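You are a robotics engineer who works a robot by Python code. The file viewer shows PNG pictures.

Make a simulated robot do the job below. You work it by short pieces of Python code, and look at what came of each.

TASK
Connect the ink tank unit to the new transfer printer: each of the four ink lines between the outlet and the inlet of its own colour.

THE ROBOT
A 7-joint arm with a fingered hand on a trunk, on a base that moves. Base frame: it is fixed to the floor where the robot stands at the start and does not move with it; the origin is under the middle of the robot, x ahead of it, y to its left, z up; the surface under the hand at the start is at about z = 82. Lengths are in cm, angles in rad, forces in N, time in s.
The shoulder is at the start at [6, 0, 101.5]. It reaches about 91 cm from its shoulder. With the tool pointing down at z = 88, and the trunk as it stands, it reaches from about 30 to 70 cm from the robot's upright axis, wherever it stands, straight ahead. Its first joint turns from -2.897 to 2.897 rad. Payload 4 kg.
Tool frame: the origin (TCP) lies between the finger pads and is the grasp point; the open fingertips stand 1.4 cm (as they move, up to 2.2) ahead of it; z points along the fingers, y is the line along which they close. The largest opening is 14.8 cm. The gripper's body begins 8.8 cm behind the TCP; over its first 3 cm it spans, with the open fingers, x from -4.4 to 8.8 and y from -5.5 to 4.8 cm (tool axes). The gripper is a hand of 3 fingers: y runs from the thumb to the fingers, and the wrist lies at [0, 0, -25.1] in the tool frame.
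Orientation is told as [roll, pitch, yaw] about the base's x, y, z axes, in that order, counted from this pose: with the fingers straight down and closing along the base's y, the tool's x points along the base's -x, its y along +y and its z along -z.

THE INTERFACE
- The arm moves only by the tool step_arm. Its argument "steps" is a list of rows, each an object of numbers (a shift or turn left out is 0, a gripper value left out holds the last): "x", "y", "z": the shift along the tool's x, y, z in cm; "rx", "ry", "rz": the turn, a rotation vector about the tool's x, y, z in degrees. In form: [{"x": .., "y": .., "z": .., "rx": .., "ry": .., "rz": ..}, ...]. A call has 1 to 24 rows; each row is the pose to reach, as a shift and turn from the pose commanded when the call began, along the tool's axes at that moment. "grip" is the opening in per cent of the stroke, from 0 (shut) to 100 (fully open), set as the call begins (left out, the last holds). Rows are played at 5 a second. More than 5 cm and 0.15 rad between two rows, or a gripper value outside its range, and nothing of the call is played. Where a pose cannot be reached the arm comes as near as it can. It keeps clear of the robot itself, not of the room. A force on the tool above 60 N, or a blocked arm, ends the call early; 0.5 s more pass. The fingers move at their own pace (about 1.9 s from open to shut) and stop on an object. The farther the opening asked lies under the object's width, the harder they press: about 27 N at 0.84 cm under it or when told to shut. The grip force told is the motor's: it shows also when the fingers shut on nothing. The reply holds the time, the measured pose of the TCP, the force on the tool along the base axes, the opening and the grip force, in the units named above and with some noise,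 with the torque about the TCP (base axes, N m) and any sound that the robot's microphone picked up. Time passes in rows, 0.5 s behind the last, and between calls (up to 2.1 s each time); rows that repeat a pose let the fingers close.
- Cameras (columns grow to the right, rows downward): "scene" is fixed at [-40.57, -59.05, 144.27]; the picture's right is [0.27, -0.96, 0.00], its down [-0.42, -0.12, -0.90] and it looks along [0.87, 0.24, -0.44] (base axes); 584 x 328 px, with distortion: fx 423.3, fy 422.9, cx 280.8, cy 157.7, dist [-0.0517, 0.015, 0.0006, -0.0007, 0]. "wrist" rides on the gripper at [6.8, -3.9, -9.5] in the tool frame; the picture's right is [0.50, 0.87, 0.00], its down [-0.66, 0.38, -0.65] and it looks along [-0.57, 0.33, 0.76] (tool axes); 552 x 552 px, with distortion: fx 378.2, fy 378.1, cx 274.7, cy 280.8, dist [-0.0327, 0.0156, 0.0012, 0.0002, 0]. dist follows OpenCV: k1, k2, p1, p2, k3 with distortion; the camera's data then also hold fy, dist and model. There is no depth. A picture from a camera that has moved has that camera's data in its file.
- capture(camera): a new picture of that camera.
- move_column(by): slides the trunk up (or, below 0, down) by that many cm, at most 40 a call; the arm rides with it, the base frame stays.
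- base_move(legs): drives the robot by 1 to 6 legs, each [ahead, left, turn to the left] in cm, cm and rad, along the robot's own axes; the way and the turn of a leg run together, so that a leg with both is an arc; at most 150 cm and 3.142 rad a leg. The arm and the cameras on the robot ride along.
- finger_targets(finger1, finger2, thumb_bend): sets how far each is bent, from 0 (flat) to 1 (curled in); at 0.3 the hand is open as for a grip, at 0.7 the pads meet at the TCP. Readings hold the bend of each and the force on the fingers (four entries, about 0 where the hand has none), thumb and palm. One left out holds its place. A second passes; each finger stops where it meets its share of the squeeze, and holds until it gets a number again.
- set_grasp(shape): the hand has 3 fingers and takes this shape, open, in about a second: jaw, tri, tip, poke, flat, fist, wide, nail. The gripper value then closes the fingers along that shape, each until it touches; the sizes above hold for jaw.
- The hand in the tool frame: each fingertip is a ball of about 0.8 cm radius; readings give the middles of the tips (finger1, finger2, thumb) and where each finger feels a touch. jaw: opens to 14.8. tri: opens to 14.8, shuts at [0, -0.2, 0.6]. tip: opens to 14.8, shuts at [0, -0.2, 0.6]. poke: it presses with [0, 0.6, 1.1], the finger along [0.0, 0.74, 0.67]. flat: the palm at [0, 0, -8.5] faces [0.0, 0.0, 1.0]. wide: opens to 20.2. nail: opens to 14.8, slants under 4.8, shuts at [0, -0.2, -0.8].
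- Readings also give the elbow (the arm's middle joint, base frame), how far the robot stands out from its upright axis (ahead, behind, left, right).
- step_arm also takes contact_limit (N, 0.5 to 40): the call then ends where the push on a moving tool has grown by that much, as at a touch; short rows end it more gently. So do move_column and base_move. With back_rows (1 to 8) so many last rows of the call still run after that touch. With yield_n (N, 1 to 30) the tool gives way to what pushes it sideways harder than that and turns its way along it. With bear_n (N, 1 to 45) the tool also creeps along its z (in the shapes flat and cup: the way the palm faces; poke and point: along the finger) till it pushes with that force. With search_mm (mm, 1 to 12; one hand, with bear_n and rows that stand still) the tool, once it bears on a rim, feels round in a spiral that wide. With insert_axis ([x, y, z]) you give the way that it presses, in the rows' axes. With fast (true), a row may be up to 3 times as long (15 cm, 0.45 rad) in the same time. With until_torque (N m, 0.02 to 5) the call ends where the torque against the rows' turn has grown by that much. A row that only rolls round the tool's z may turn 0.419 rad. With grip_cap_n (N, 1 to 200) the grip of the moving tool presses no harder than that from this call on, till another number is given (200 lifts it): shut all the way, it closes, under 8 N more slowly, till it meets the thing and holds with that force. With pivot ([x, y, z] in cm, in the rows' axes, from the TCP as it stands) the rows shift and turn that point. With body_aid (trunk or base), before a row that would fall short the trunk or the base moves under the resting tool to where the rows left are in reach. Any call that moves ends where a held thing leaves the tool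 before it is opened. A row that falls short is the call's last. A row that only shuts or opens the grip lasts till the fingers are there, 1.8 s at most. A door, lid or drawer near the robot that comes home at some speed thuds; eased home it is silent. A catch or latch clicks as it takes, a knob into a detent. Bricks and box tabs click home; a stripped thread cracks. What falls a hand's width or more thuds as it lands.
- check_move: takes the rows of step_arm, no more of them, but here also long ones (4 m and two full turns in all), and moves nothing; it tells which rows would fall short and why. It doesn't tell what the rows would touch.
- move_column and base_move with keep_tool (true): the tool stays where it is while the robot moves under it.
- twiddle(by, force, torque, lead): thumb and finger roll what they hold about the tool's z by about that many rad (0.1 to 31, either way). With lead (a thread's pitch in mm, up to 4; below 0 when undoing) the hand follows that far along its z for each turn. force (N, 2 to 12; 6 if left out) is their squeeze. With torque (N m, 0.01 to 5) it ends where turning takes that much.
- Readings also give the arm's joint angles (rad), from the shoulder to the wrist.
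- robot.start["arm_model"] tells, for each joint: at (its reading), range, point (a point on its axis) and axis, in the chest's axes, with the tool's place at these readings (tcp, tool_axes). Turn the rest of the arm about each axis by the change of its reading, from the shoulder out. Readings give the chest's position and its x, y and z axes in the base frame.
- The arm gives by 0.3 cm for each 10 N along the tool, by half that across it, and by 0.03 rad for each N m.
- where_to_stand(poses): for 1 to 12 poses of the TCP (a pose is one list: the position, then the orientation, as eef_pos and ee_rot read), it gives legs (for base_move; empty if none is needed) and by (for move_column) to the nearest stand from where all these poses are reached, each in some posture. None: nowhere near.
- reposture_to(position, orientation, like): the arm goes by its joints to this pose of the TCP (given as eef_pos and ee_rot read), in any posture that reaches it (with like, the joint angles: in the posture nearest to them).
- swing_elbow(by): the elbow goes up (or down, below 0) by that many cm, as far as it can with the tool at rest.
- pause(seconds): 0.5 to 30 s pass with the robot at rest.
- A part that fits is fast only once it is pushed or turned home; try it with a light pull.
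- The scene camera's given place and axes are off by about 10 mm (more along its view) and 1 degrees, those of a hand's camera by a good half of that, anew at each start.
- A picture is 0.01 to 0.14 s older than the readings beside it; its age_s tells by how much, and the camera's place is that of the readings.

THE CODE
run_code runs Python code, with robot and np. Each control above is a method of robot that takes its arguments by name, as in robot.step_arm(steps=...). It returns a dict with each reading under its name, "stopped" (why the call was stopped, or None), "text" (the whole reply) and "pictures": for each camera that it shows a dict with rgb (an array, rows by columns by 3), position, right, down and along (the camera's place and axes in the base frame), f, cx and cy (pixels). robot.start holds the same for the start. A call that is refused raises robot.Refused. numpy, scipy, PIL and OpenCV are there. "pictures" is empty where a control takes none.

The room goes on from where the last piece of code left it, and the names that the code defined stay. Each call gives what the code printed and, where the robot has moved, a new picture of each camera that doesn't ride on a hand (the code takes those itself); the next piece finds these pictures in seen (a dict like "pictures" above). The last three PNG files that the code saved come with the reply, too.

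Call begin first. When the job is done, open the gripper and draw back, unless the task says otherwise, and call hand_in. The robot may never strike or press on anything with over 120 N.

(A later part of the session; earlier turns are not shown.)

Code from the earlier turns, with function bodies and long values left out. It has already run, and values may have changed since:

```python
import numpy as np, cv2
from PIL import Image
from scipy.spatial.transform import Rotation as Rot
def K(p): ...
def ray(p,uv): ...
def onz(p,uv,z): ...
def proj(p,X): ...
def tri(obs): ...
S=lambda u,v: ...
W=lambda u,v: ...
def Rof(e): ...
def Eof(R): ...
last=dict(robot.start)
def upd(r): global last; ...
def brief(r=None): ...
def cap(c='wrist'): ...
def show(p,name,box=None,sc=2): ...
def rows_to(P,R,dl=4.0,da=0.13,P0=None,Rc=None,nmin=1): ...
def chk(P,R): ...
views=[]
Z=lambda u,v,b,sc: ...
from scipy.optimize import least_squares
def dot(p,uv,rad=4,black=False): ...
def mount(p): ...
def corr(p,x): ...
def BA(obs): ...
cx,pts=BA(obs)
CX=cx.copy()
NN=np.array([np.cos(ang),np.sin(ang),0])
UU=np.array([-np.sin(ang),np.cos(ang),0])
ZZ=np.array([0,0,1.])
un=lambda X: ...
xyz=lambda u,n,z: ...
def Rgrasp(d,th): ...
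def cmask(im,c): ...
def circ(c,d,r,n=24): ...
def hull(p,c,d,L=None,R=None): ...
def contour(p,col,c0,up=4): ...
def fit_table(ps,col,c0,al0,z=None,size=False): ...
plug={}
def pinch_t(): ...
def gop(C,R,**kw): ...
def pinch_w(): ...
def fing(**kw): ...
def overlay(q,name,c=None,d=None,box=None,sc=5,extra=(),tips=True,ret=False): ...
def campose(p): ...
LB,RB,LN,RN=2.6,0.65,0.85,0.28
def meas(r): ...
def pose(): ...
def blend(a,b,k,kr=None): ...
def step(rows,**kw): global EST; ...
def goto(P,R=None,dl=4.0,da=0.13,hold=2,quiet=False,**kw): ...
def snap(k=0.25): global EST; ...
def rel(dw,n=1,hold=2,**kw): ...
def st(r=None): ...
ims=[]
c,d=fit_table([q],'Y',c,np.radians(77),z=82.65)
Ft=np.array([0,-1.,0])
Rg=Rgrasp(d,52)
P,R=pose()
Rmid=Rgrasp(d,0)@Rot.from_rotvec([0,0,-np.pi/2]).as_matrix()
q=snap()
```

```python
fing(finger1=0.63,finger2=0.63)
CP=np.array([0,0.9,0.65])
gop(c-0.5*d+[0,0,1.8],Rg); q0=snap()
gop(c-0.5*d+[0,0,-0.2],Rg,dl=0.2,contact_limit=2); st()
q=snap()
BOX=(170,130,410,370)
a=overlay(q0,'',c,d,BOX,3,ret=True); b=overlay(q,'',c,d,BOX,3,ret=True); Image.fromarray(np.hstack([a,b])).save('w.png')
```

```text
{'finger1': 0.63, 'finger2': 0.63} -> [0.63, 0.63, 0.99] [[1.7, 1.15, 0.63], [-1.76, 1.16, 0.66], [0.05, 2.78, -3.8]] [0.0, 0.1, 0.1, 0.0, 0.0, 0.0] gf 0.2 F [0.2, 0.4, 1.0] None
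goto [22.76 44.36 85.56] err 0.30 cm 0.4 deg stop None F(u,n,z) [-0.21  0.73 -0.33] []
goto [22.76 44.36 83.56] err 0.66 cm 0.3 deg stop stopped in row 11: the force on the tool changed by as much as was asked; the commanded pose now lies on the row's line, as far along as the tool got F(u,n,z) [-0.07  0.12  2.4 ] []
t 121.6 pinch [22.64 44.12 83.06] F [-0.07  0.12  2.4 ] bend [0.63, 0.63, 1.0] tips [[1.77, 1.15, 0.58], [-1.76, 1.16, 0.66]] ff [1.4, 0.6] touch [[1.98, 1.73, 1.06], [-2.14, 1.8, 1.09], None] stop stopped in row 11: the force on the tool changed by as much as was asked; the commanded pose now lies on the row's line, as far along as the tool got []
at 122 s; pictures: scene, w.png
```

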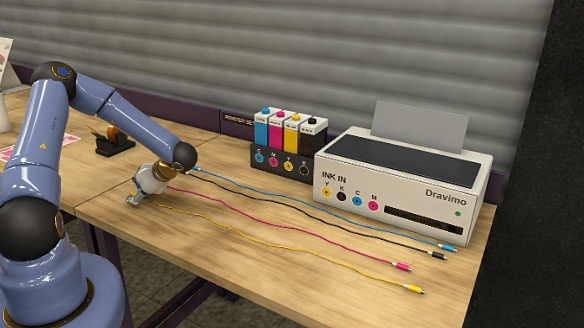

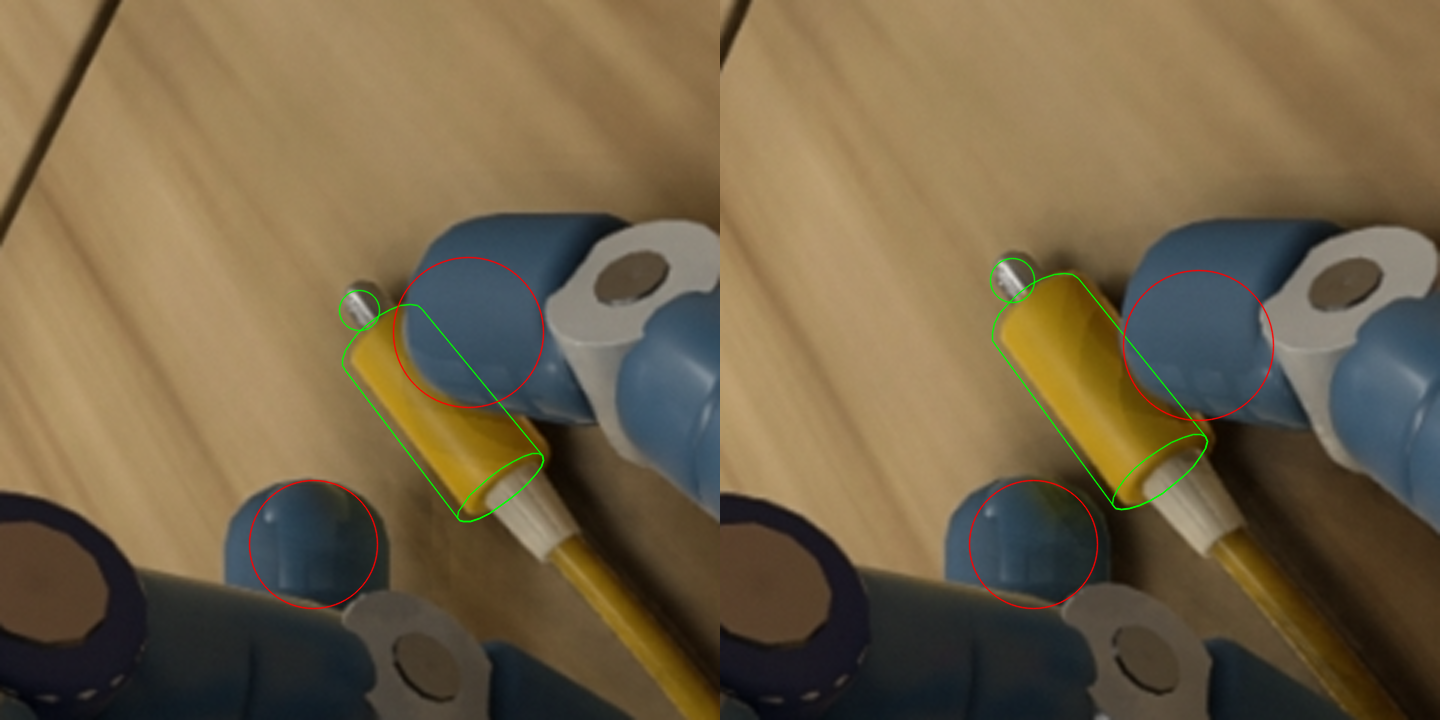

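```python
ims=[]
def look(sc=2.5,**k):
    q=snap(); ims.append(overlay(q,'',k.get('c'),k.get('d'),BOX,sc,ret=True,extra=k.get('extra',()))); return q
def out(n=3):
    global ims
    while len(ims)%n and len(ims)>n: ims.append(np.zeros_like(ims[0]))
    Image.fromarray(np.vstack([np.hstack(ims[i:i+n]) for i in range(0,len(ims),n)])).save('w.png'); ims=[]
fing(finger1=0.78,finger2=0.78); upd(robot.pause(seconds=1)); st(); look()
rel([0,0,0.5],n=2); st(); look()
rel([0,0,1.0],n=2); st(); look()
out()
```

```text
{'finger1': 0.78, 'finger2': 0.78} -> [0.69, 0.69, 1.0] [[0.91, 0.48, 0.39], [-0.97, 0.53, 0.4], [0.01, 2.78, -3.99]] [2.8, 1.8, 0.1, 0.1, 0.1, 0.0] gf 2.0 F [1.0, 0.2, 1.7] None
t 123.9 pinch [22.64 44.12 83.04] F [0.57 0.76 2.19] bend [0.69, 0.69, 1.0] tips [[0.91, 0.48, 0.39], [-0.97, 0.53, 0.4]] ff [2.9, 2.0] touch [[0.65, 0.83, 1.05], [-0.51, 0.83, 1.2], None] stop None []
t 124.7 pinch [22.66 44.16 83.49] F [-0.19 -0.49 -0.15] bend [0.68, 0.69, 1.0] tips [[1.06, 0.74, 0.48], [-0.97, 0.53, 0.4]] ff [1.8, 1.9] touch [[0.49, 1.01, 1.08], [-0.58, 0.8, 1.3], None] stop None []
t 125.6 pinch [22.67 44.19 84.45] F [0.03 0.   0.02] bend [0.68, 0.69, 1.0] tips [[1.06, 0.74, 0.48], [-0.97, 0.53, 0.4]] ff [1.8, 1.7] touch [[0.59, 1.01, 1.11], [-0.64, 0.85, 1.32], None] stop None []
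at 126 s; pictures: scene, w.png
```

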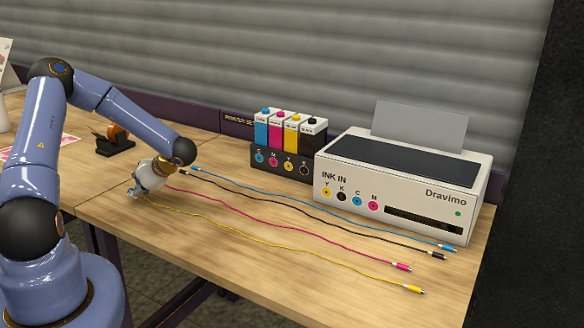

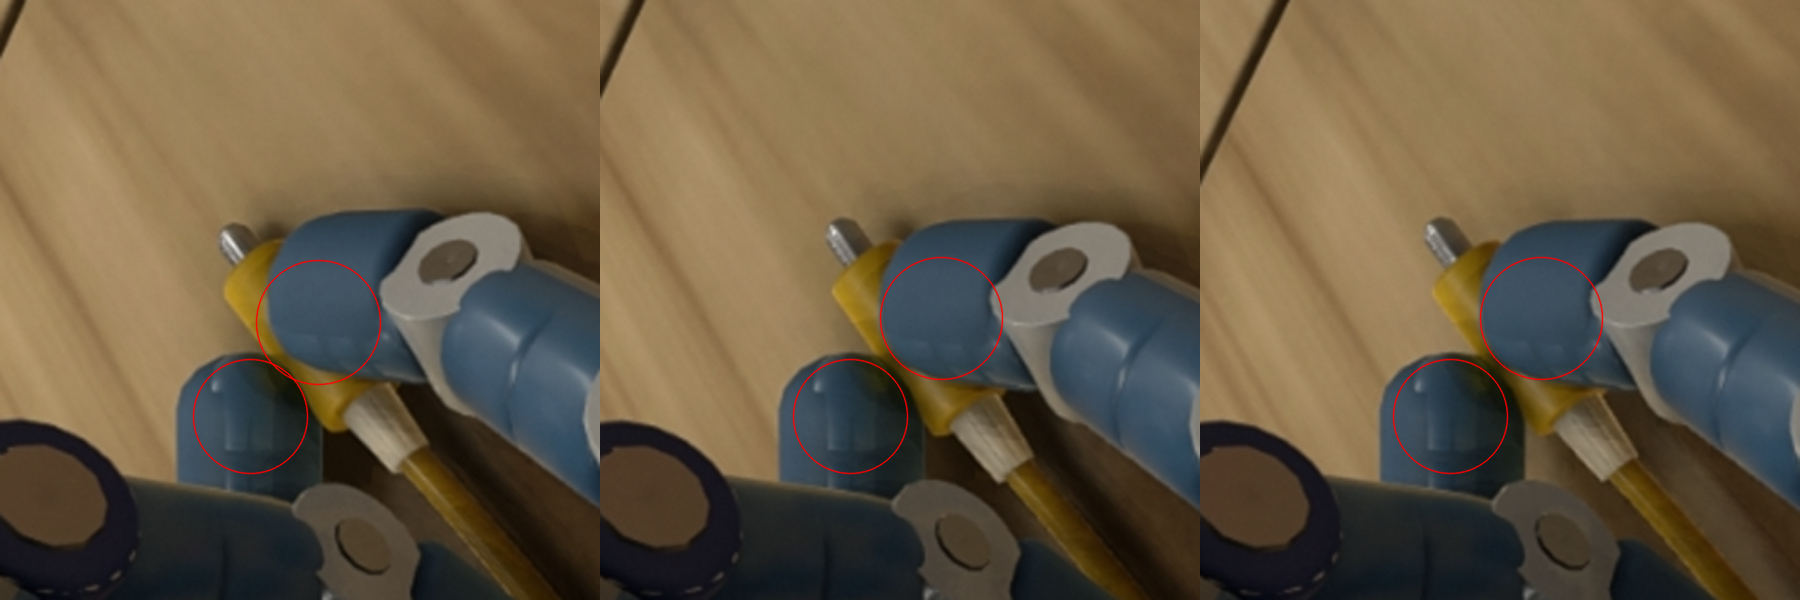

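```python
def azd(a): return np.array([np.cos(np.radians(a)),np.sin(np.radians(a)),0])
rel([0,0,3],n=4); st(); look()
print(chk(xyz(-8.1,72,86.5),Rgrasp(NN,52)))
gop(xyz(12,52,88),Rgrasp(azd(45),52),dl=1.5,da=0.06); st(); look(); print(last['joint angles'])
gop(xyz(0,62,88),Rgrasp(azd(10),52),dl=1.5,da=0.06); st(); look(); print(last['joint angles'])
out()
```

```text
t 126.9 pinch [22.67 44.24 87.44] F [-0.35  0.13  0.21] bend [0.68, 0.69, 1.0] tips [[1.06, 0.74, 0.48], [-0.97, 0.53, 0.4]] ff [1.7, 1.7] touch [[0.59, 0.96, 1.11], [-0.66, 0.73, 1.31], None] stop None []
every row is in reach
fingertips at the last pose, as now bent (base frame): [[66.6, -28.9, 85.7], [67.2, -27.0, 85.9], [62.2, -26.6, 86.8]]
goto [12.04 52.02 89.11] err 0.07 cm 0.2 deg stop None F(u,n,z) [-0.05  0.09 -0.39] []
t 129.6 pinch [12.   51.97 88.01] F [-0.05  0.09 -0.39] bend [0.68, 0.69, 1.0] tips [[1.02, 0.76, 0.54], [-0.97, 0.53, 0.4]] ff [1.8, 1.8] touch [[0.65, 1.11, 1.28], [-0.55, 0.75, 1.26], None] stop None []
[-0.461, 0.836, -1.171, 2.162, 1.768, 1.531, 0.721]
goto [ 0.02 62.04 89.11] err 0.25 cm 0.2 deg stop None F(u,n,z) [-0.2   0.17  0.17] []
t 132.4 pinch [-0.1  62.04 87.94] F [-0.2   0.17  0.17] bend [0.68, 0.69, 1.0] tips [[1.02, 0.76, 0.54], [-0.97, 0.53, 0.4]] ff [1.7, 1.6] touch [[0.58, 1.05, 1.25], [-0.48, 0.79, 1.32], None] stop None []
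[-0.346, 0.906, -1.173, 2.065, 2.054, 1.237, 1.065]
at 132 s; pictures: scene, w.png
```

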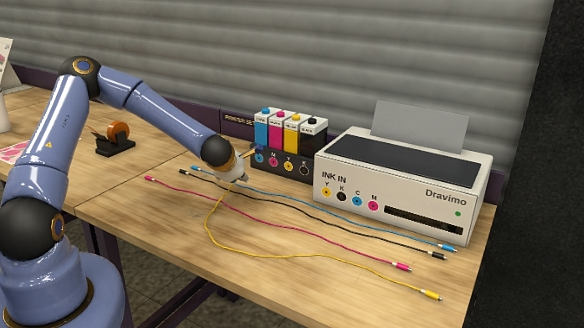

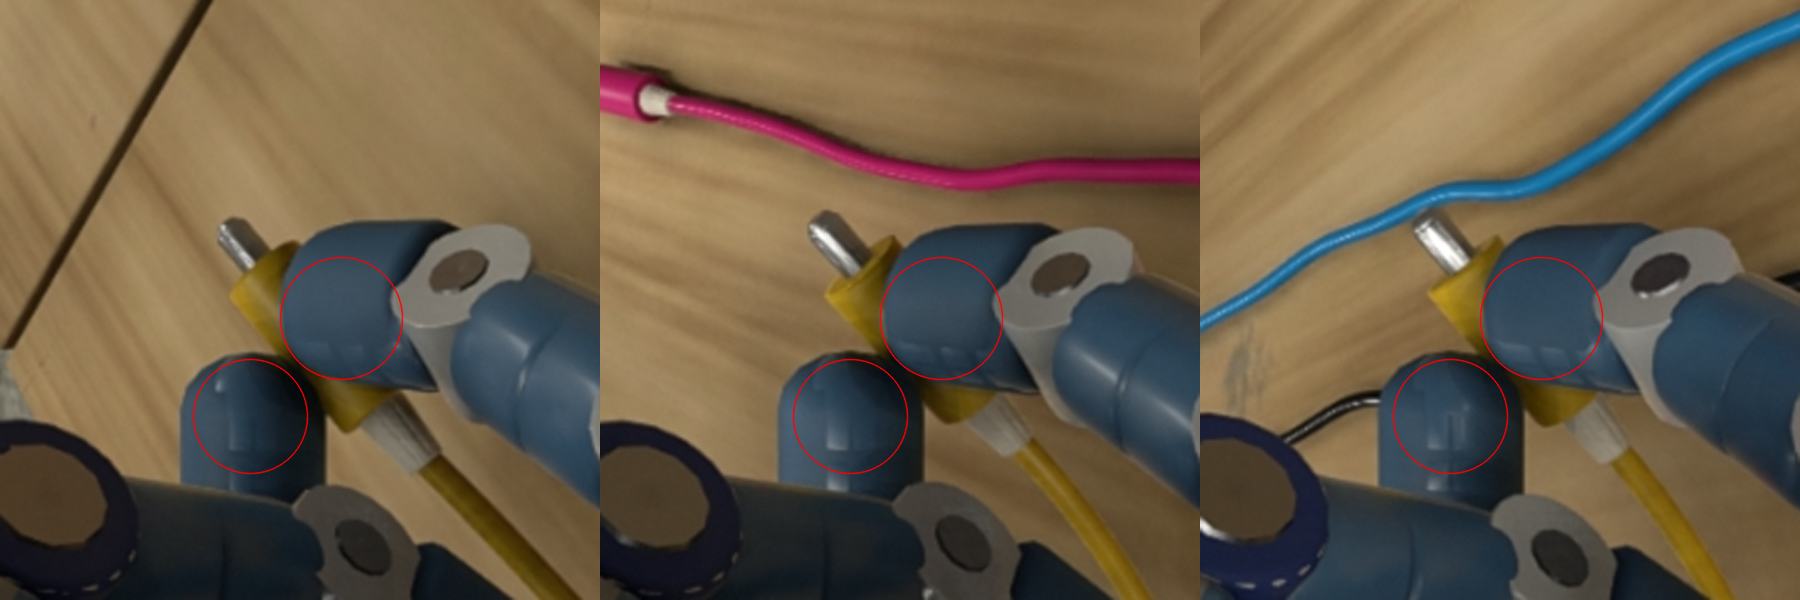

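```python
SOCK={k:un(v) for k,v in pts.items() if k[0] in 'tp'}; print(SOCK)
gop(xyz(-8.1,71.5,86.5),Rgrasp(NN,52),dl=1.5,da=0.06); st(); print(last['joint angles'])
q=snap(); overlay(q,'w0.png',None,None,None,2,extra=[pts['tY'],pts['tK'],pts['tM']])
overlay(q,'w.png',None,None,(220,190,380,350),7,tips=False)
```

```text
{'tK': array([-13.6 ,  77.95,  86.57]), 'tY': array([-8.08, 77.99, 86.52]), 'tM': array([-2.58, 78.06, 86.47]), 'tC': array([ 2.9 , 77.99, 86.5 ]), 'pY': array([-25.13,  70.01,  86.4 ]), 'pK': array([-29.66,  70.  ,  86.43]), 'pC': array([-34.17,  70.01,  86.45]), 'pM': array([-38.68,  70.02,  86.45])}
goto [-8.1  71.54 87.61] err 0.24 cm 0.3 deg stop None F(u,n,z) [-0.18  0.28  0.  ] []
t 134.7 pinch [-8.11 71.6  86.43] F [-0.18  0.28  0.  ] bend [0.68, 0.69, 1.0] tips [[1.02, 0.76, 0.54], [-0.97, 0.53, 0.4]] ff [1.7, 1.6] touch [[0.66, 1.16, 1.3], [-0.54, 0.82, 1.26], None] stop None []
[-0.264, 1.044, -1.112, 1.78, 2.185, 0.822, 1.47]
at 135 s; pictures: scene, w0.png, w.png
```

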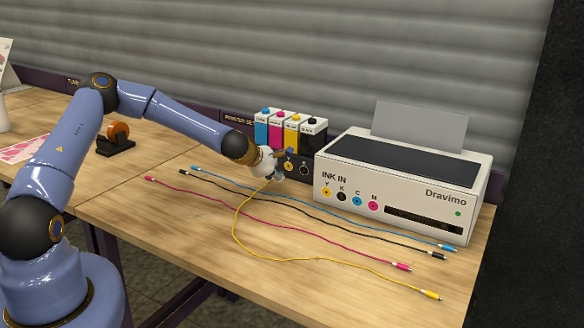

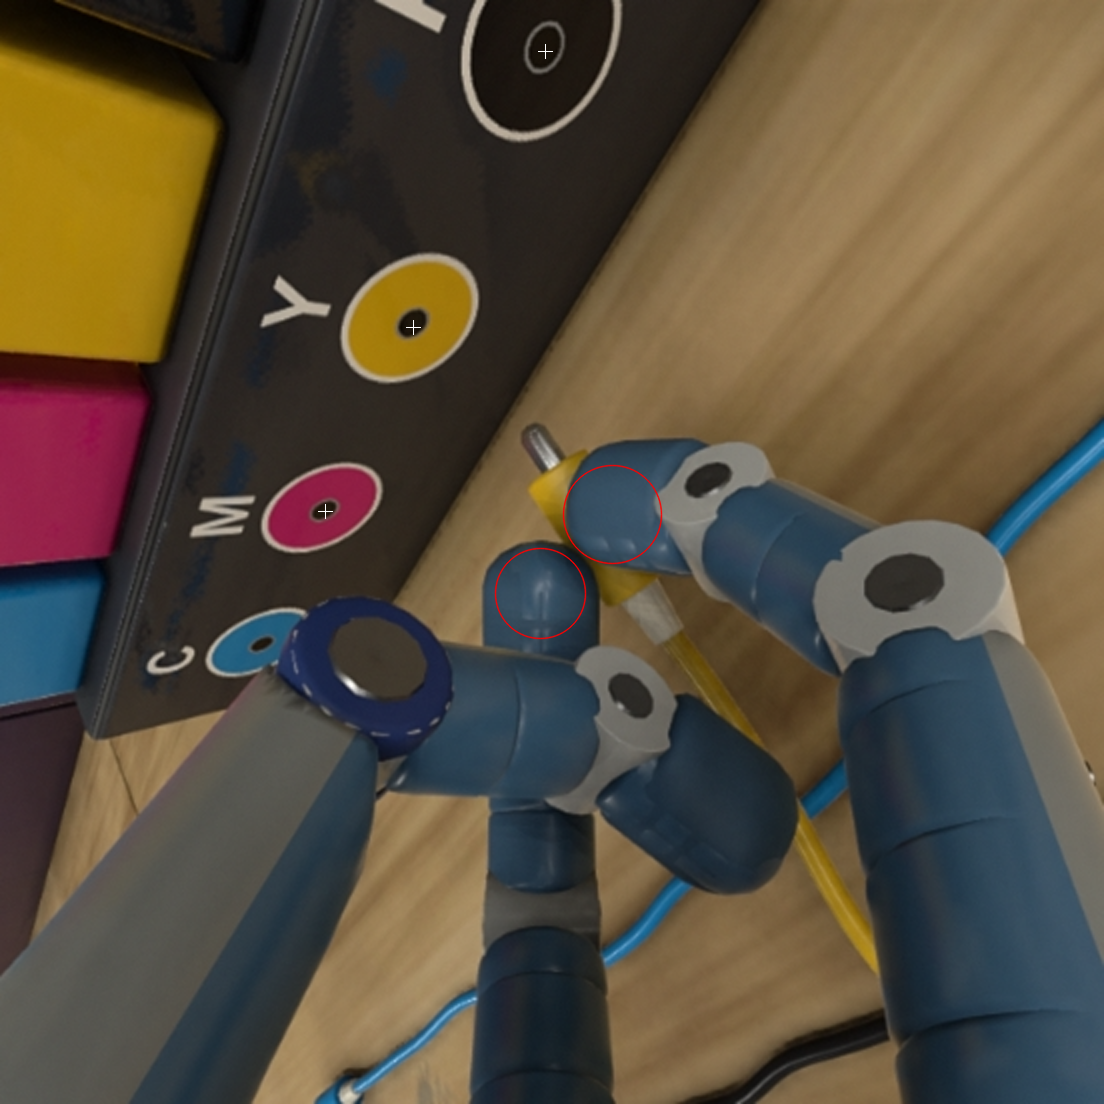

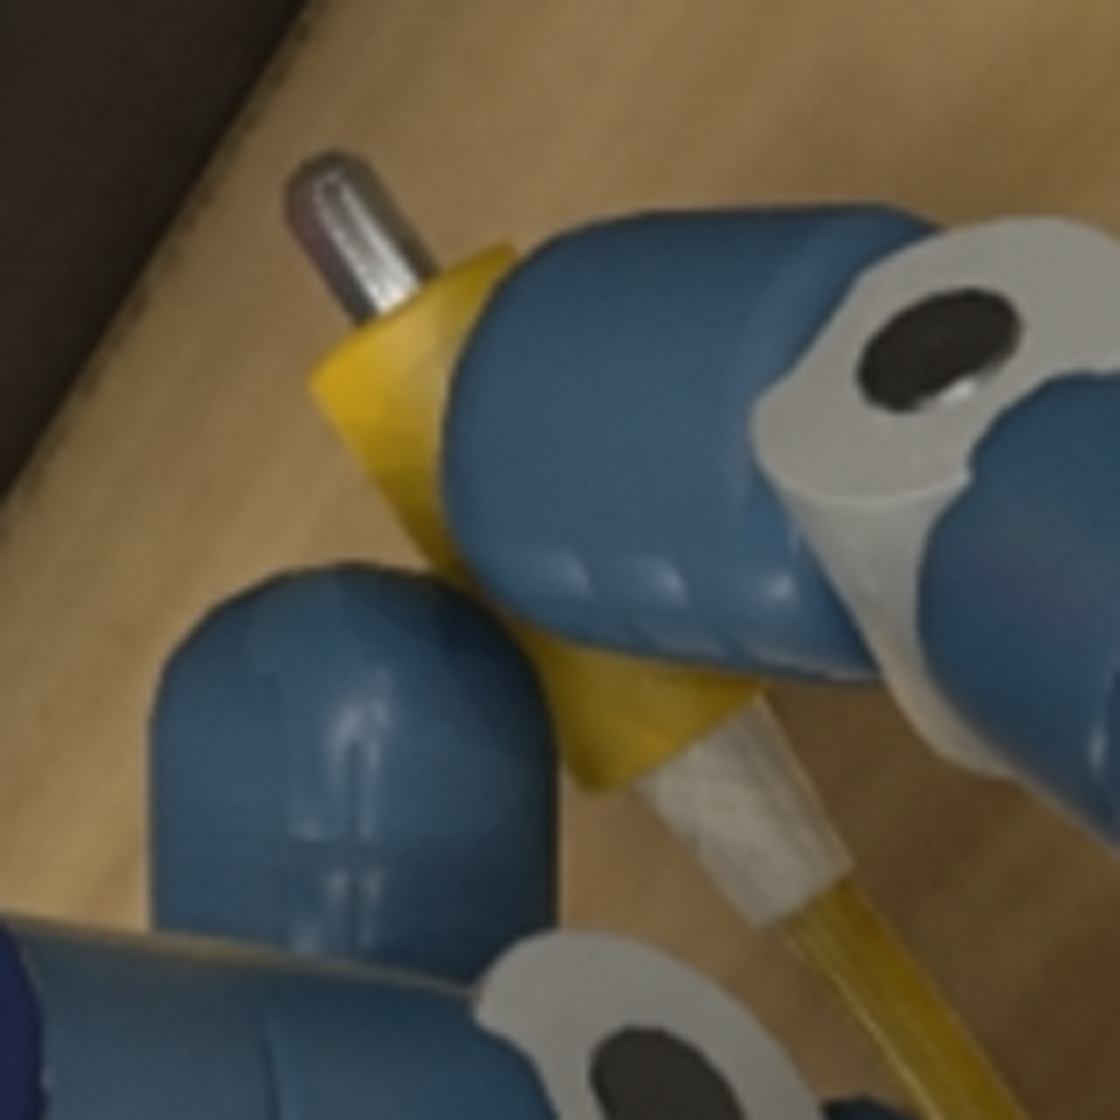

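```python
LN,RN=0.95,0.24
b=(220,190)
def atdepth(q,uv,dep):
    o,r=ray(q,uv); return o+r*dep/(r@q['along'])
def atx(q,uv,x):
    o,r=ray(q,uv); ax=q['R'][:,0]; return o+r*(x-(o-q['P'])@ax)/(r@ax)
P4=[Z(u,v,b,7) for u,v in [(315,160),(410,315),(690,735),(805,900)]]
for uv in P4:
    X=atdepth(q,uv,13.7); X2=atx(q,uv,0.03); print(un(X),q['R'].T@(X-q['P']),'|',un(X2),q['R'].T@(X2-q['P']))
print(un(q['position']))
```

```text
[-8.76 74.2  86.4 ] [ 0.65 -0.62  2.73] | [-8.14 74.94 85.42] [ 0.03 -0.3   3.91]
[-8.47 73.34 86.14] [0.37 0.11 2.2 ] | [-8.14 73.68 85.62] [0.03 0.31 2.79]
[-7.76 70.94 85.38] [-0.34  2.19  0.78] | [-8.13 70.73 85.94] [0.03 1.88 0.27]
[-7.49 69.99 85.06] [-0.61  3.03  0.22] | [-8.13 69.71 86.01] [ 0.03  2.45 -0.58]
[-15.04  66.71  96.32]
at 135 s; pictures: none, as the robot has not moved
```

```python
from scipy.spatial import ConvexHull
LC,RC1,RC2=1.0,0.40,0.28
def sph(q,cc,r,n=24):
    v=cc-q['position']; v/=np.linalg.norm(v); return circ(cc,v,r,n)
def parts(q,c,d):
    H=lambda X:(lambda uv:(lambda h:(uv[h.vertices],h.equations))(ConvexHull(uv)))(proj(q,X))
    body=H(np.vstack([circ(c-d*LB/2,d,RB,32),circ(c+d*LB/2,d,RB,32)]))
    nose=H(np.vstack([circ(c+d*LB/2,d,RN),sph(q,c+d*(LB/2+LN-RN),RN)]))
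    col=H(np.vstack([circ(c-d*LB/2,d,RC1),circ(c-d*(LB/2+LC),d,RC2)]))
    return body,nose,col
def sd(pts_,h): return (pts_@h[1][:,:2].T+h[1][:,2]).max(1)
def ov2(q,c,d,box=None,sc=4,extra=(),pts_=None):
    box=box or BOX
    im=cv2.resize(q['rgb'][box[1]:box[3],box[0]:box[2]],None,fx=sc,fy=sc,interpolation=cv2.INTER_CUBIC)
    T=lambda uv:np.round(((np.array(uv)-box[:2]+.5)*sc-.5)).astype(np.int32)
    if c is not None:
        for h in parts(q,c,d): cv2.polylines(im,[T(h[0])],True,(0,255,0),1,cv2.LINE_AA)
        for s_ in (-1,1): cv2.polylines(im,[T(proj(q,circ(c+s_*d*LB/2,d,RB)))],True,(0,255,0),1,cv2.LINE_AA)
    if pts_ is not None:
        for p_ in T(pts_): cv2.circle(im,(int(p_[0]),int(p_[1])),1,(255,0,0),-1)
    for X in extra: cv2.drawMarker(im,tuple(int(v) for v in T(proj(q,X)[0])),(255,255,255),cv2.MARKER_CROSS,14,1)
    return im
def fingermask(im,col):
    h=cv2.cvtColor(im,cv2.COLOR_RGB2HSV).astype(int); H,Sa,V=h[...,0],h[...,1],h[...,2]
    m=(H>=88)&(H<=118)&(Sa>45)&(V>28)
    if col=='C': m&=Sa<165
    m=cv2.morphologyEx(m.astype(np.uint8),cv2.MORPH_OPEN,np.ones((5,5),np.uint8))
    return cv2.dilate(m,np.ones((9,9),np.uint8))>0
def edgepts(q,c,d,col,rng):
    im=q['rgb']; lab=cv2.cvtColor(im,cv2.COLOR_RGB2LAB).astype(np.float32); lab[...,0]*=0.55
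    fm=fingermask(im,col); hs=parts(q,c,d); res=[]
    away=(d@(c-q['position']))/np.linalg.norm(c-q['position'])
    for k,h in enumerate(hs):
        v=h[0]; v=np.vstack([v,v[:1]]); L=np.r_[0,np.cumsum(np.linalg.norm(np.diff(v,axis=0),axis=1))]
        s_=np.arange(0,L[-1],1.2); P_=np.stack([np.interp(s_,L,v[:,0]),np.interp(s_,L,v[:,1])],1)
        N_=h[1][(P_@h[1][:,:2].T+h[1][:,2]).argmax(1),:2]
        keep=np.ones(len(P_),bool)
        if k==0: keep&=(sd(P_,hs[2])>1.0)|(away<-0.05); keep&=(sd(P_,hs[1])>1.0)|(away>0.05)
        if k==1: keep&=sd(P_,hs[0])>1.5
        if k==2: keep&=(sd(P_,hs[0])>1.5)|(away>0.15); keep&=np.linalg.norm(P_-proj(q,c-d*(LB/2+LC))[0],axis=1)>9
        t=np.arange(-rng,rng+.01,0.25); o=[]
        for p_,n_ in zip(P_[keep],N_[keep]):
            xy=(p_+np.outer(t,n_)).astype(np.float32)
            if xy.min()<1 or xy.max()>550 or fm[np.round(xy[:,1]).astype(int),np.round(xy[:,0]).astype(int)][np.abs(t)<=1.5].any(): continue
            pr=cv2.remap(lab,xy[:,:1],xy[:,1:],cv2.INTER_CUBIC).reshape(-1,3)
            g=np.linalg.norm(pr[4:]-pr[:-4],axis=1); tt=t[2:-2]
            i=np.argmax(g*np.exp(-tt**2/(2*rng**2)))
            if g[i]<3 or i==0 or i==len(g)-1: continue
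            o.append(p_+n_*tt[i])
        res.append(np.array(o).reshape(-1,2))
    return res
def dvec(yaw,pit): return (NN*np.cos(yaw)+UU*np.sin(yaw))*np.cos(pit)+ZZ*np.sin(pit)
def ypof(d): return np.arctan2(d@UU,d@NN),np.arcsin(d[2])
def fitplug(q,c,d,col,rngs=(6,4,2.5,2),prior=None,verbose=True):
    x=np.r_[c,ypof(d)]
    for rng in rngs:
        E=edgepts(q,x[:3],dvec(*x[3:]),col,rng)
        def res(x):
            hs=parts(q,x[:3],dvec(*x[3:])); o=[sd(e,h) for e,h in zip(E,hs) if len(e)]
            if prior is not None: o.append(prior(x[:3],dvec(*x[3:])))
            return np.concatenate(o)
        s=least_squares(res,x,loss='cauchy',f_scale=0.5*max(1,rng/2.5),x_scale=[.1,.1,.1,.05,.05],diff_step=None); x=s.x
    c,d=x[:3],dvec(*x[3:])
    if verbose: print('fit',col,'centre',un(c),'tool',q['R'].T@(c-q['P']),'yaw %.1f pitch %.1f'%tuple(np.degrees(x[3:])),'tip',un(c+d*(LB/2+LN)),'med %.2f'%np.median(np.abs(s.fun)),[len(e) for e in E])
    return c,d,np.vstack(E)
c0=(atdepth(q,P4[1],13.7)+atdepth(q,P4[2],13.7))/2; d0=dvec(np.radians(-16),np.radians(17))
ch,dh,E=fitplug(q,c0,d0,'Y')
a=ov2(q,ch,dh,(230,190,380,340),6,pts_=E)
# check on an earlier close view on the table
qq=[corr(v,CX) for v in views if abs(v['P'][2]-84.1)<0.4 and v['R'][2,1]<-0.5][0]
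c1,d1,E=fitplug(qq,c,d,'Y'); bb=ov2(qq,c1,d1,(230,190,380,340),6,pts_=E)
Image.fromarray(np.hstack([a,bb])).save('w.png')
```

```text
fit Y centre [-8.27 72.02 85.97] tool [0.17 1.06 1.27] yaw -15.3 pitch 15.9 tip [-8.84 74.1  86.58] med 0.19 [40, 44, 37]
fit Y centre [23.07 44.55 82.77] tool [0.46 0.87 1.14] yaw 93.4 pitch -1.0 tip [25.31 44.42 82.73] med 0.18 [113, 28, 70]
at 135 s; pictures: w.png
```

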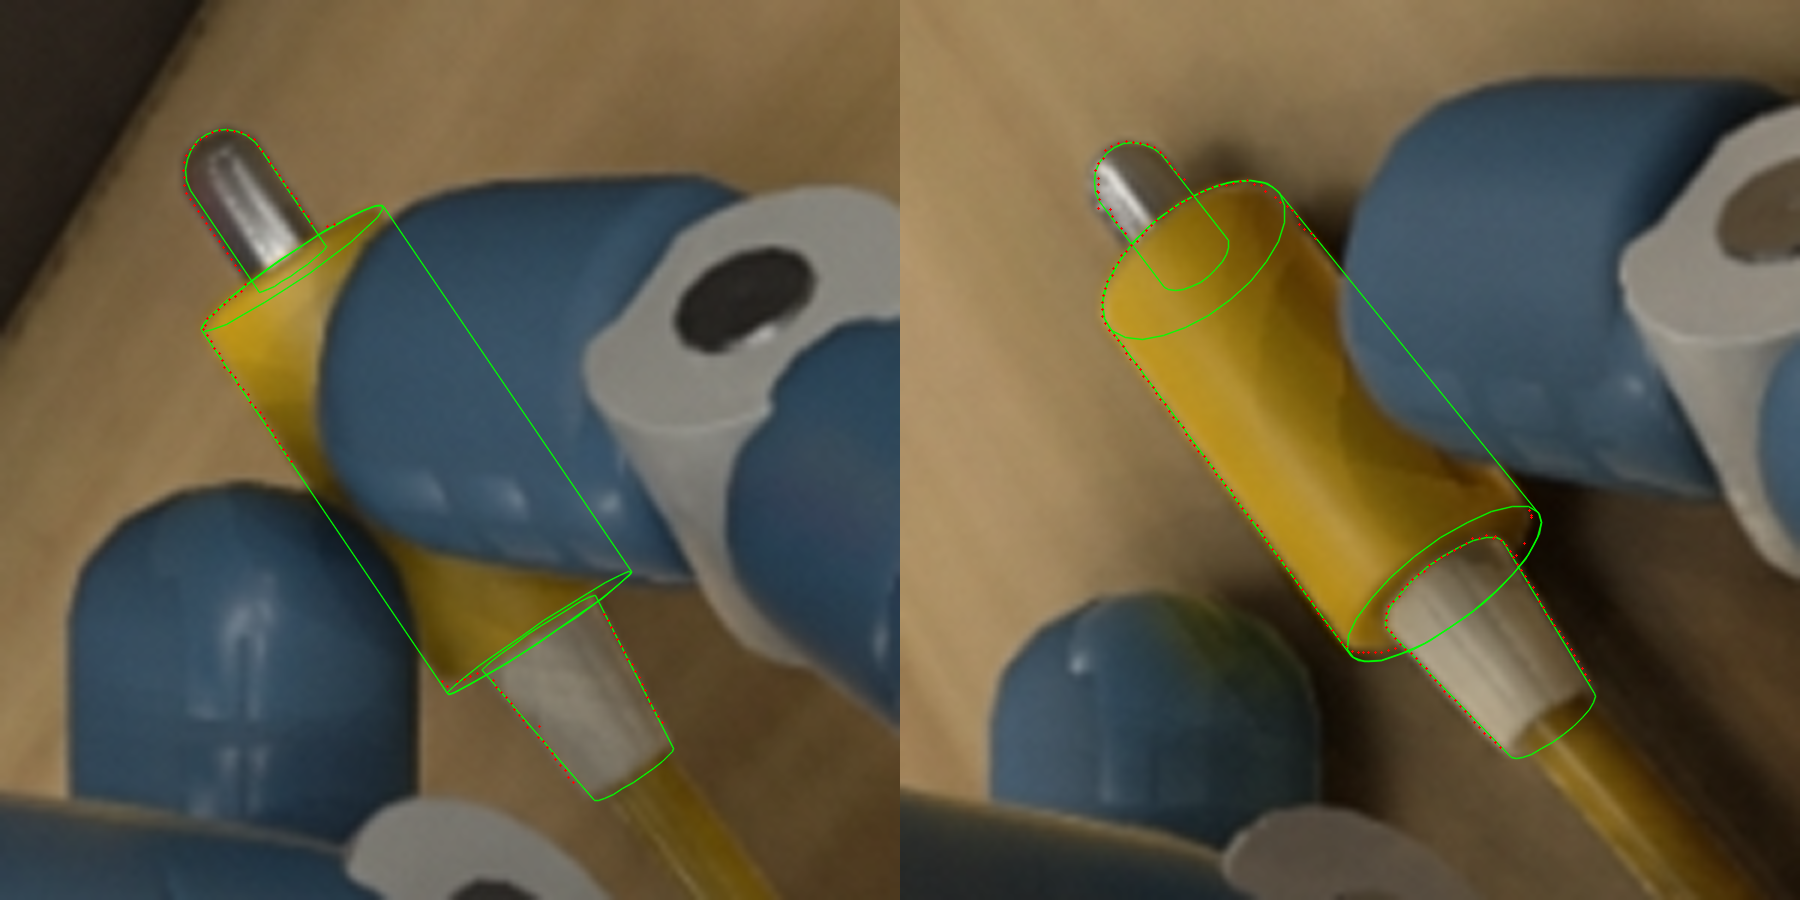

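```python
LT=LB/2+LN
def sethand(q,c,d):
    global HC,HD
    HC=q['R'].T@(c-q['P']); HD=q['R'].T@d
def held():
    P,R=pose(); return P+R@HC,R@HD
def track(col,sc=4,box=(190,150,390,350),rngs=(6,4,2.5,2),extra=(),add=True):
    q=snap(); c,d,E=fitplug(q,*held(),col,rngs); sethand(q,c,d)
    if add: ims.append(ov2(q,c,d,box,sc*0.75,extra=extra,pts_=E))
    return q,c,d
def aim(tip,dn=None,frac=1.0,**kw):
    # hand pose that puts the plug's tip at `tip`, turned toward dn by yaw about z and then pitch
    P,R=pose(); c,d=held(); dn=NN if dn is None else dn
    y0,p0=ypof(d); y1,p1=ypof(dn)
    Ry=Rot.from_rotvec(ZZ*(y1-y0)*frac).as_matrix(); ax=np.cross(Ry@d,ZZ); ax/=np.linalg.norm(ax)
    Rn=Rot.from_rotvec(ax*(p1-p0)*frac).as_matrix()@Ry@R
    return goto(tip-Rn@(HC+HD*LT),Rn,**kw)
def lean():
    R=pose()[1]; return np.degrees(np.arccos(-R[2,2]))
sethand(q,ch,dh); ims=[]
S_=pts['tY']
for i in range(3):
    aim(S_-NN*(2.0 if i<2 else 1.0),dl=1,da=0.05); track('Y',extra=[S_]); print('lean',lean(),last['finger forces'],last['joint angles'])
out()
```

```text
goto [-8.01 73.82 88.18] err 0.07 cm 0.1 deg stop None F(u,n,z) [0.14 0.18 0.09] []
fit Y centre [-7.92 73.8  86.35] tool [0.07 1.08 1.48] yaw -1.9 pitch 7.7 tip [-8.   76.03 86.66] med 0.24 [64, 48, 31]
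lean 36.99969293176061 [1.5, 1.5, 0.1, 0.0, 0.1, 0.0] [-0.026, 1.094, -1.103, 1.337, 1.642, 1.105, 1.831]
goto [-8.15 73.99 88.34] err 0.15 cm 0.3 deg stop None F(u,n,z) [ 0.28 -0.26 -0.43] []
fit Y centre [-7.98 73.77 86.36] tool [-0.01  1.1   1.67] yaw -4.2 pitch 10.4 tip [-8.14 75.98 86.77] med 0.24 [70, 44, 19]
lean 29.856627986990162 [1.5, 1.4, 0.0, 0.0, 0.1, 0.0] [0.056, 1.145, -1.119, 1.119, 1.497, 1.241, 2.023]
goto [-8.25 75.31 88.43] err 0.27 cm 2.1 deg stop stopped in row 5: the held thing left the tool; the commanded pose is now the measured one F(u,n,z) [ 0.78  0.19 -0.3 ] []
fit Y centre [-7.19 74.43 84.76] tool [-0.69  1.62  3.35] yaw 9.7 pitch -3.2 tip [-6.81 76.64 84.64] med 0.34 [26, 27, 1]
lean 22.820377233549568 [0.0, 0.0, 0.0, 0.0, 0.0, 0.1] [0.255, 1.262, -1.105, 0.644, 1.398, 1.433, 2.286]
at 139 s; pictures: scene, w.png
```

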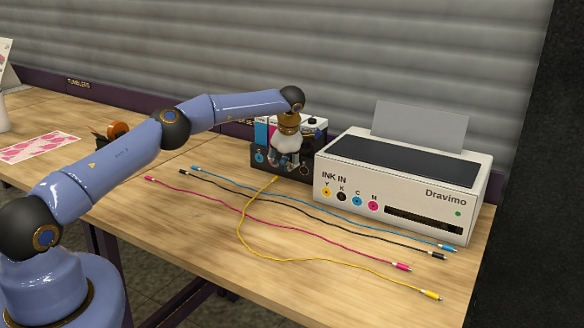

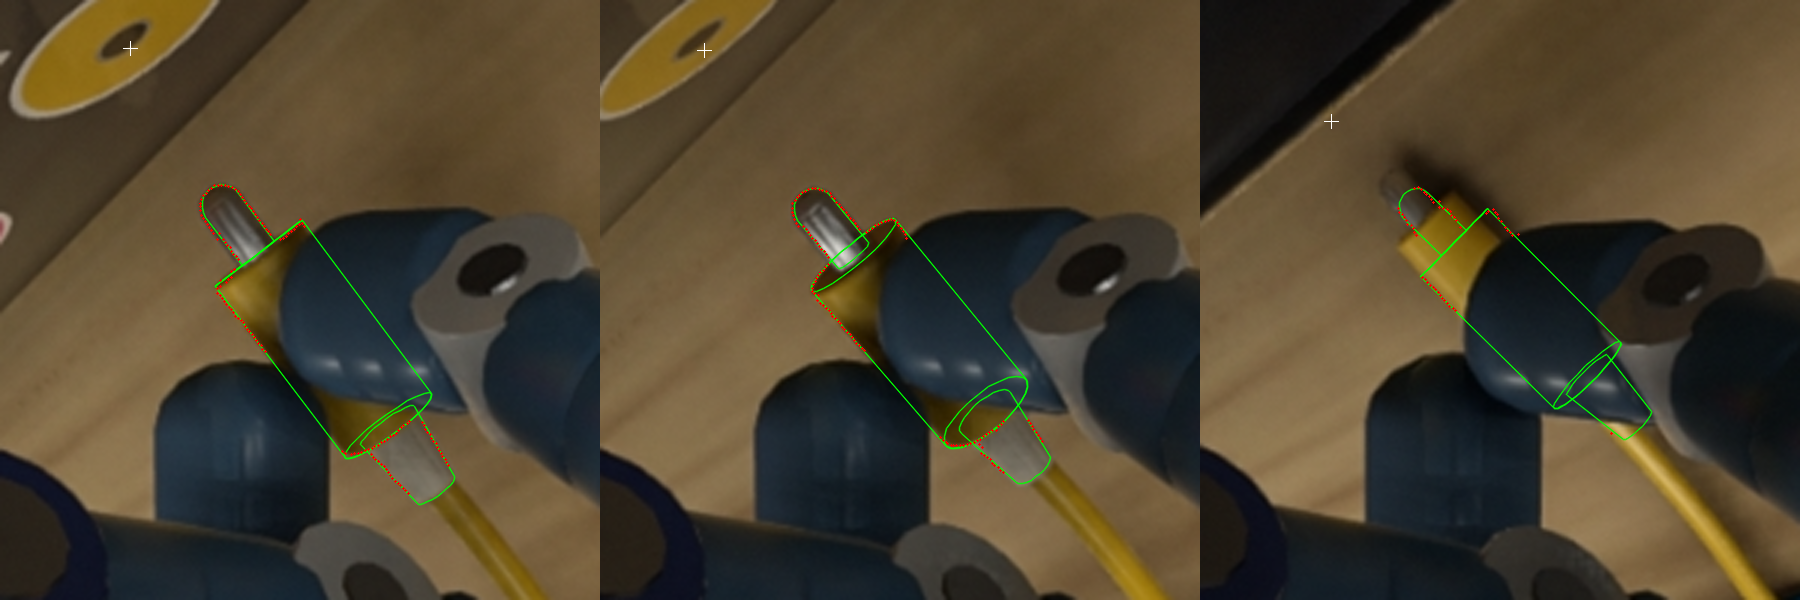

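```python
rel(-NN*8+[0,0,2],n=4)
upd(robot.set_grasp(shape='tip')); step([{}]*3,grip=60)
Ft=np.array([0,-1.,0]); At=np.cross(ZZ,Ft)
gop(xyz(-8,66,91),Rgrasp(NN,40))
q=snap(); overlay(q,'w.png',None,None,None,2,extra=[pts['tY'],pts['tK'],pts['tM'],pts['tC']])
```

```text
goto [-8.   66.27 92.08] err 0.17 cm 0.2 deg stop None F(u,n,z) [-0.49 -0.33 -0.01] []
at 145 s; pictures: scene, w.png
```

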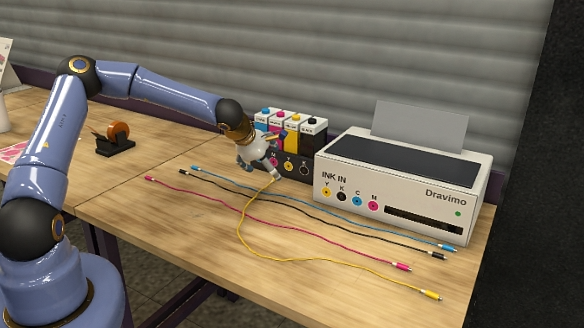

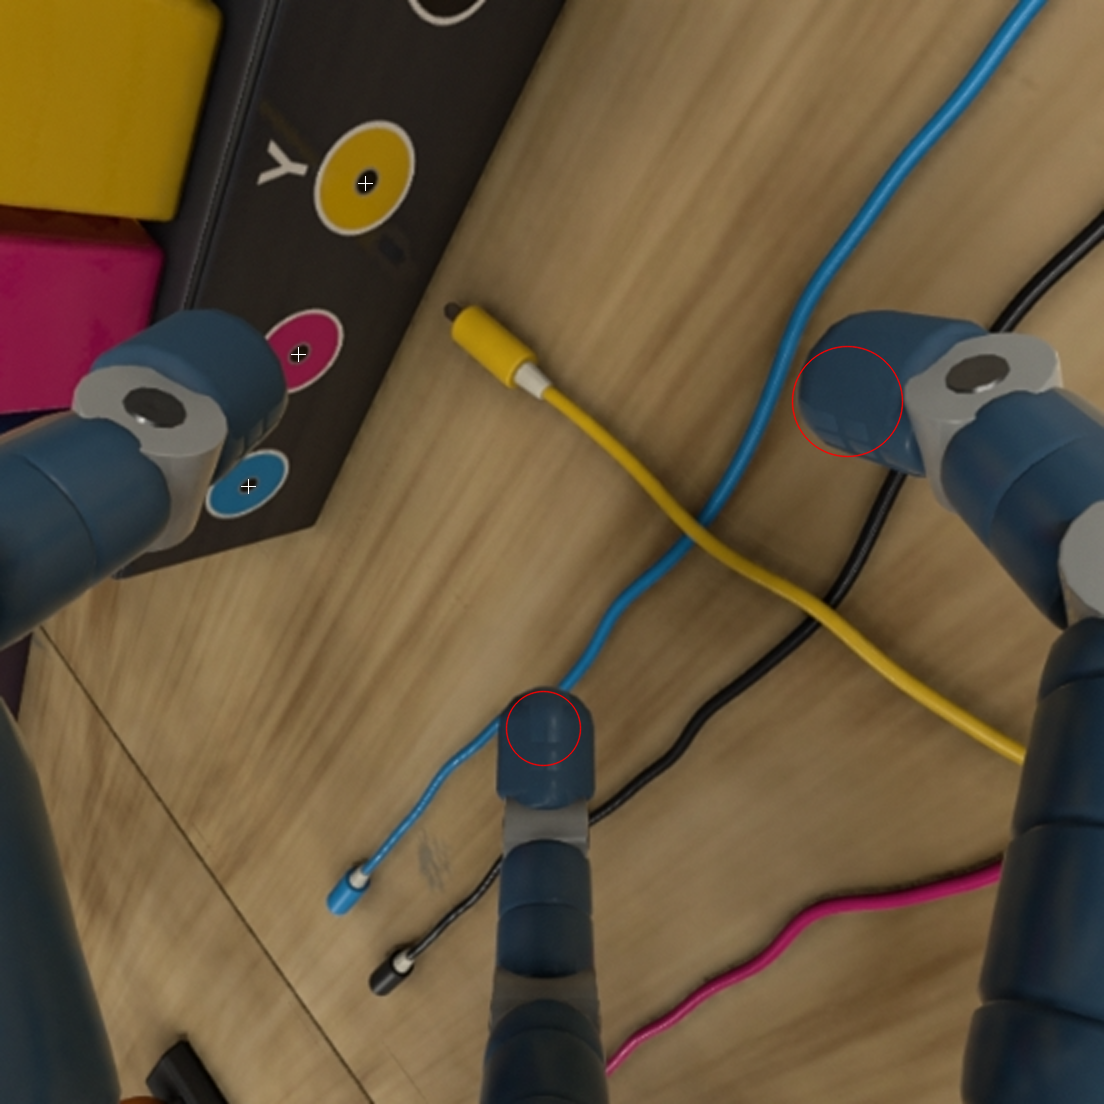

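```python
c,d=plug['M']; c=np.array([59.36,11.6,82.65])
gop(xyz(12,56,96),Rgrasp(azd(35),50))
gop(c-2*d+[0,0,6],Rgrasp(d,60)); print(last['joint angles'],last['elbow'])
step([{}]*3,grip=22); print(last['fingertips'])
gop(c-0.4*d+[0,0,2.2],Rgrasp(d,60))
q=snap(); c1,d1,E=fitplug(q,c,d,'M'); Image.fromarray(ov2(q,c1,d1,BOX,4,pts_=E)).save('w.png')
```

```text
goto [12.06 56.05 97.11] err 0.29 cm 0.3 deg stop None F(u,n,z) [ 1.06 -0.35  0.3 ] []
goto [25.59 53.79 89.75] err 0.16 cm 0.1 deg stop None F(u,n,z) [ 0.52 -0.06  0.39] []
[-0.358, 0.904, -0.843, 1.735, 1.655, 1.637, 0.716] [33.14, 7.15, 120.43]
[[2.02, 1.09, 0.51], [-1.98, 1.09, 0.56], [0.0, -2.29, 0.51]]
goto [27.19 53.77 85.95] err 0.21 cm 0.2 deg stop None F(u,n,z) [-0.01  0.28  0.11] []
fit M centre [27.68 54.08 82.7 ] tool [0.38 2.66 2.02] yaw 90.6 pitch -0.9 tip [29.93 54.06 82.66] med 0.23 [83, 11, 61]
at 152 s; pictures: scene, w.png
```

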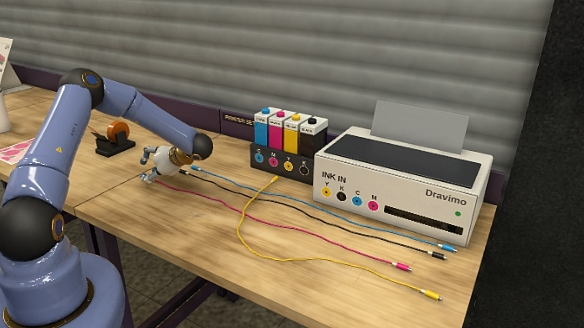

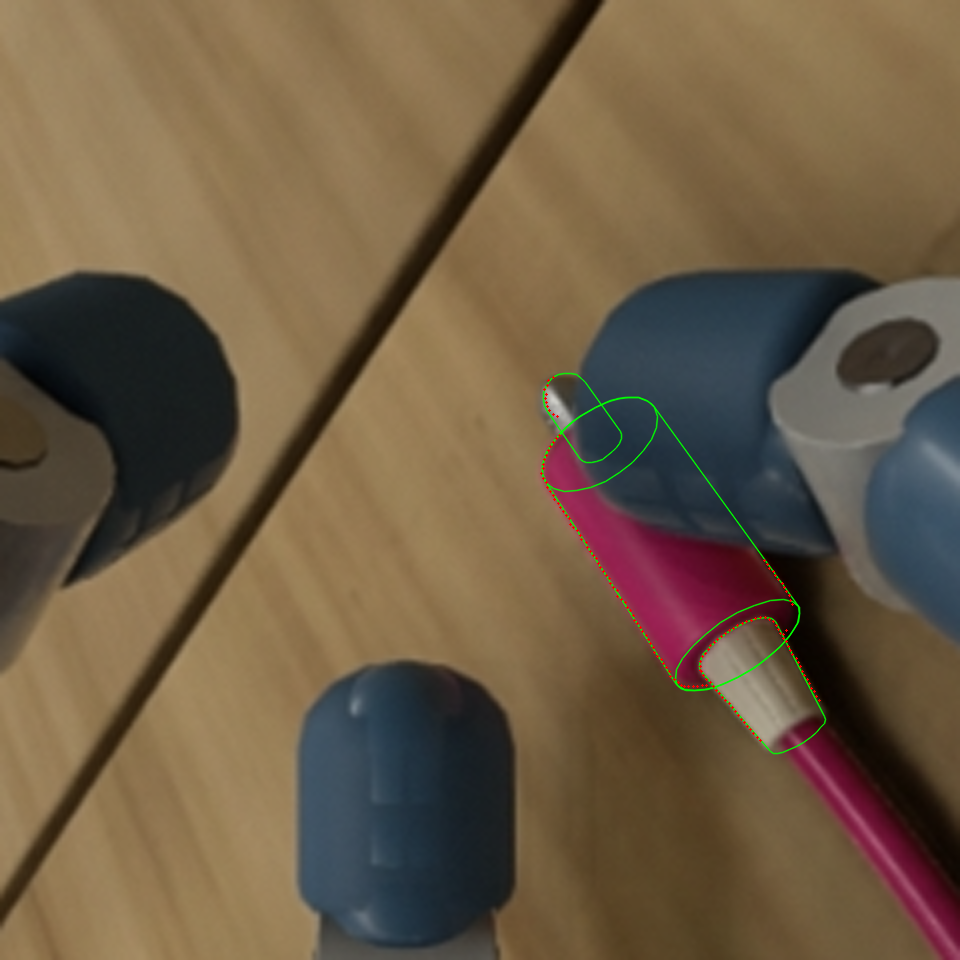

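```python
def st(r=None):
    r=r or last
    print('t',r['time_s'],'pinch',un(pinch_w()),'F',un(np.array(r.get('mean force',r['ft_force']))),'op',r['opening'],'gf',r['gripper_force'],'tips',r['fingertips'],'ff',r['finger forces'],'touch',r.get('touch'),'stop',(r['stopped'] or '')[:70],[l for l in r['text'].split('\n') if any(w in l.lower() for w in ('sound','heard','click','thud'))])
c=xyz(27.66,53.95,82.65); d=d1.copy(); d[2]=0
Rg=Rgrasp(d,60)
gop(c-0.7*d+[0,0,0.9],Rg,quiet=True)
step([{}]*3,grip=16); st()
gop(c-0.7*d+[0,0,-0.4],Rg,dl=0.15,contact_limit=3); st(); ims=[]; look()
step([{}]*6,grip=0,grip_cap_n=10); st(); look()
rel([0,0,0.4],n=2); st(); look()
out()
```

```text
t 153.4 pinch [26.94 54.02 83.55] F [0.15 0.06 0.19] op 2.36 gf 0.0 tips [[1.44, 0.92, 0.47], [-1.49, 0.79, 0.46], [0.02, -1.71, 0.52]] ff [0.0, 0.1, 0.0, 0.0, 0.1, 0.1] touch None stop  []
goto [26.85 53.96 83.35] err 0.55 cm 0.1 deg stop stopped in row 7: the force on the tool changed by as much as was asked; the commanded pose now lies on the row's line, as far along as the tool got F(u,n,z) [-0.28 -0.23  3.3 ] []
t 155.4 pinch [26.98 54.02 82.8 ] F [-0.28 -0.23  3.3 ] op 2.33 gf 0.0 tips [[1.64, 0.95, 0.58], [-1.69, 0.89, 0.54], [-0.03, -1.93, 0.58]] ff [1.1, 1.6, 0.0, 0.0, 0.1, 0.0] touch [[2.04, 1.6, 1.08], [-3.13, 2.42, -0.5], None] stop stopped in row 7: the force on the tool changed by as much as was aske []
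t 158.2 pinch [27.   54.01 82.81] F [0.07 0.02 0.32] op 0.46 gf 6.8 tips [[0.86, 0.35, 0.55], [-1.11, 0.3, 0.52], [-0.01, -0.26, 0.39]] ff [6.6, 6.1, 0.0, 0.1, 2.6, 0.1] touch [[0.45, 0.46, 0.92], [-0.58, 0.57, 1.04], [-0.09, 0.12, 0.69]] stop  []
t 159.6 pinch [27.03 53.92 83.03] F [ 0.1   0.   -0.64] op 0.47 gf 8.7 tips [[0.84, 0.17, 0.5], [-1.05, 0.38, 0.43], [-0.06, -0.24, 0.21]] ff [6.9, 6.0, 0.0, 0.1, 0.0, 0.0] touch [[0.56, 0.39, 1.11], [-0.64, 0.47, 1.19], None] stop stopped in row 4: the held thing left the tool; the commanded pose is  []
at 160 s; pictures: scene, w.png
```

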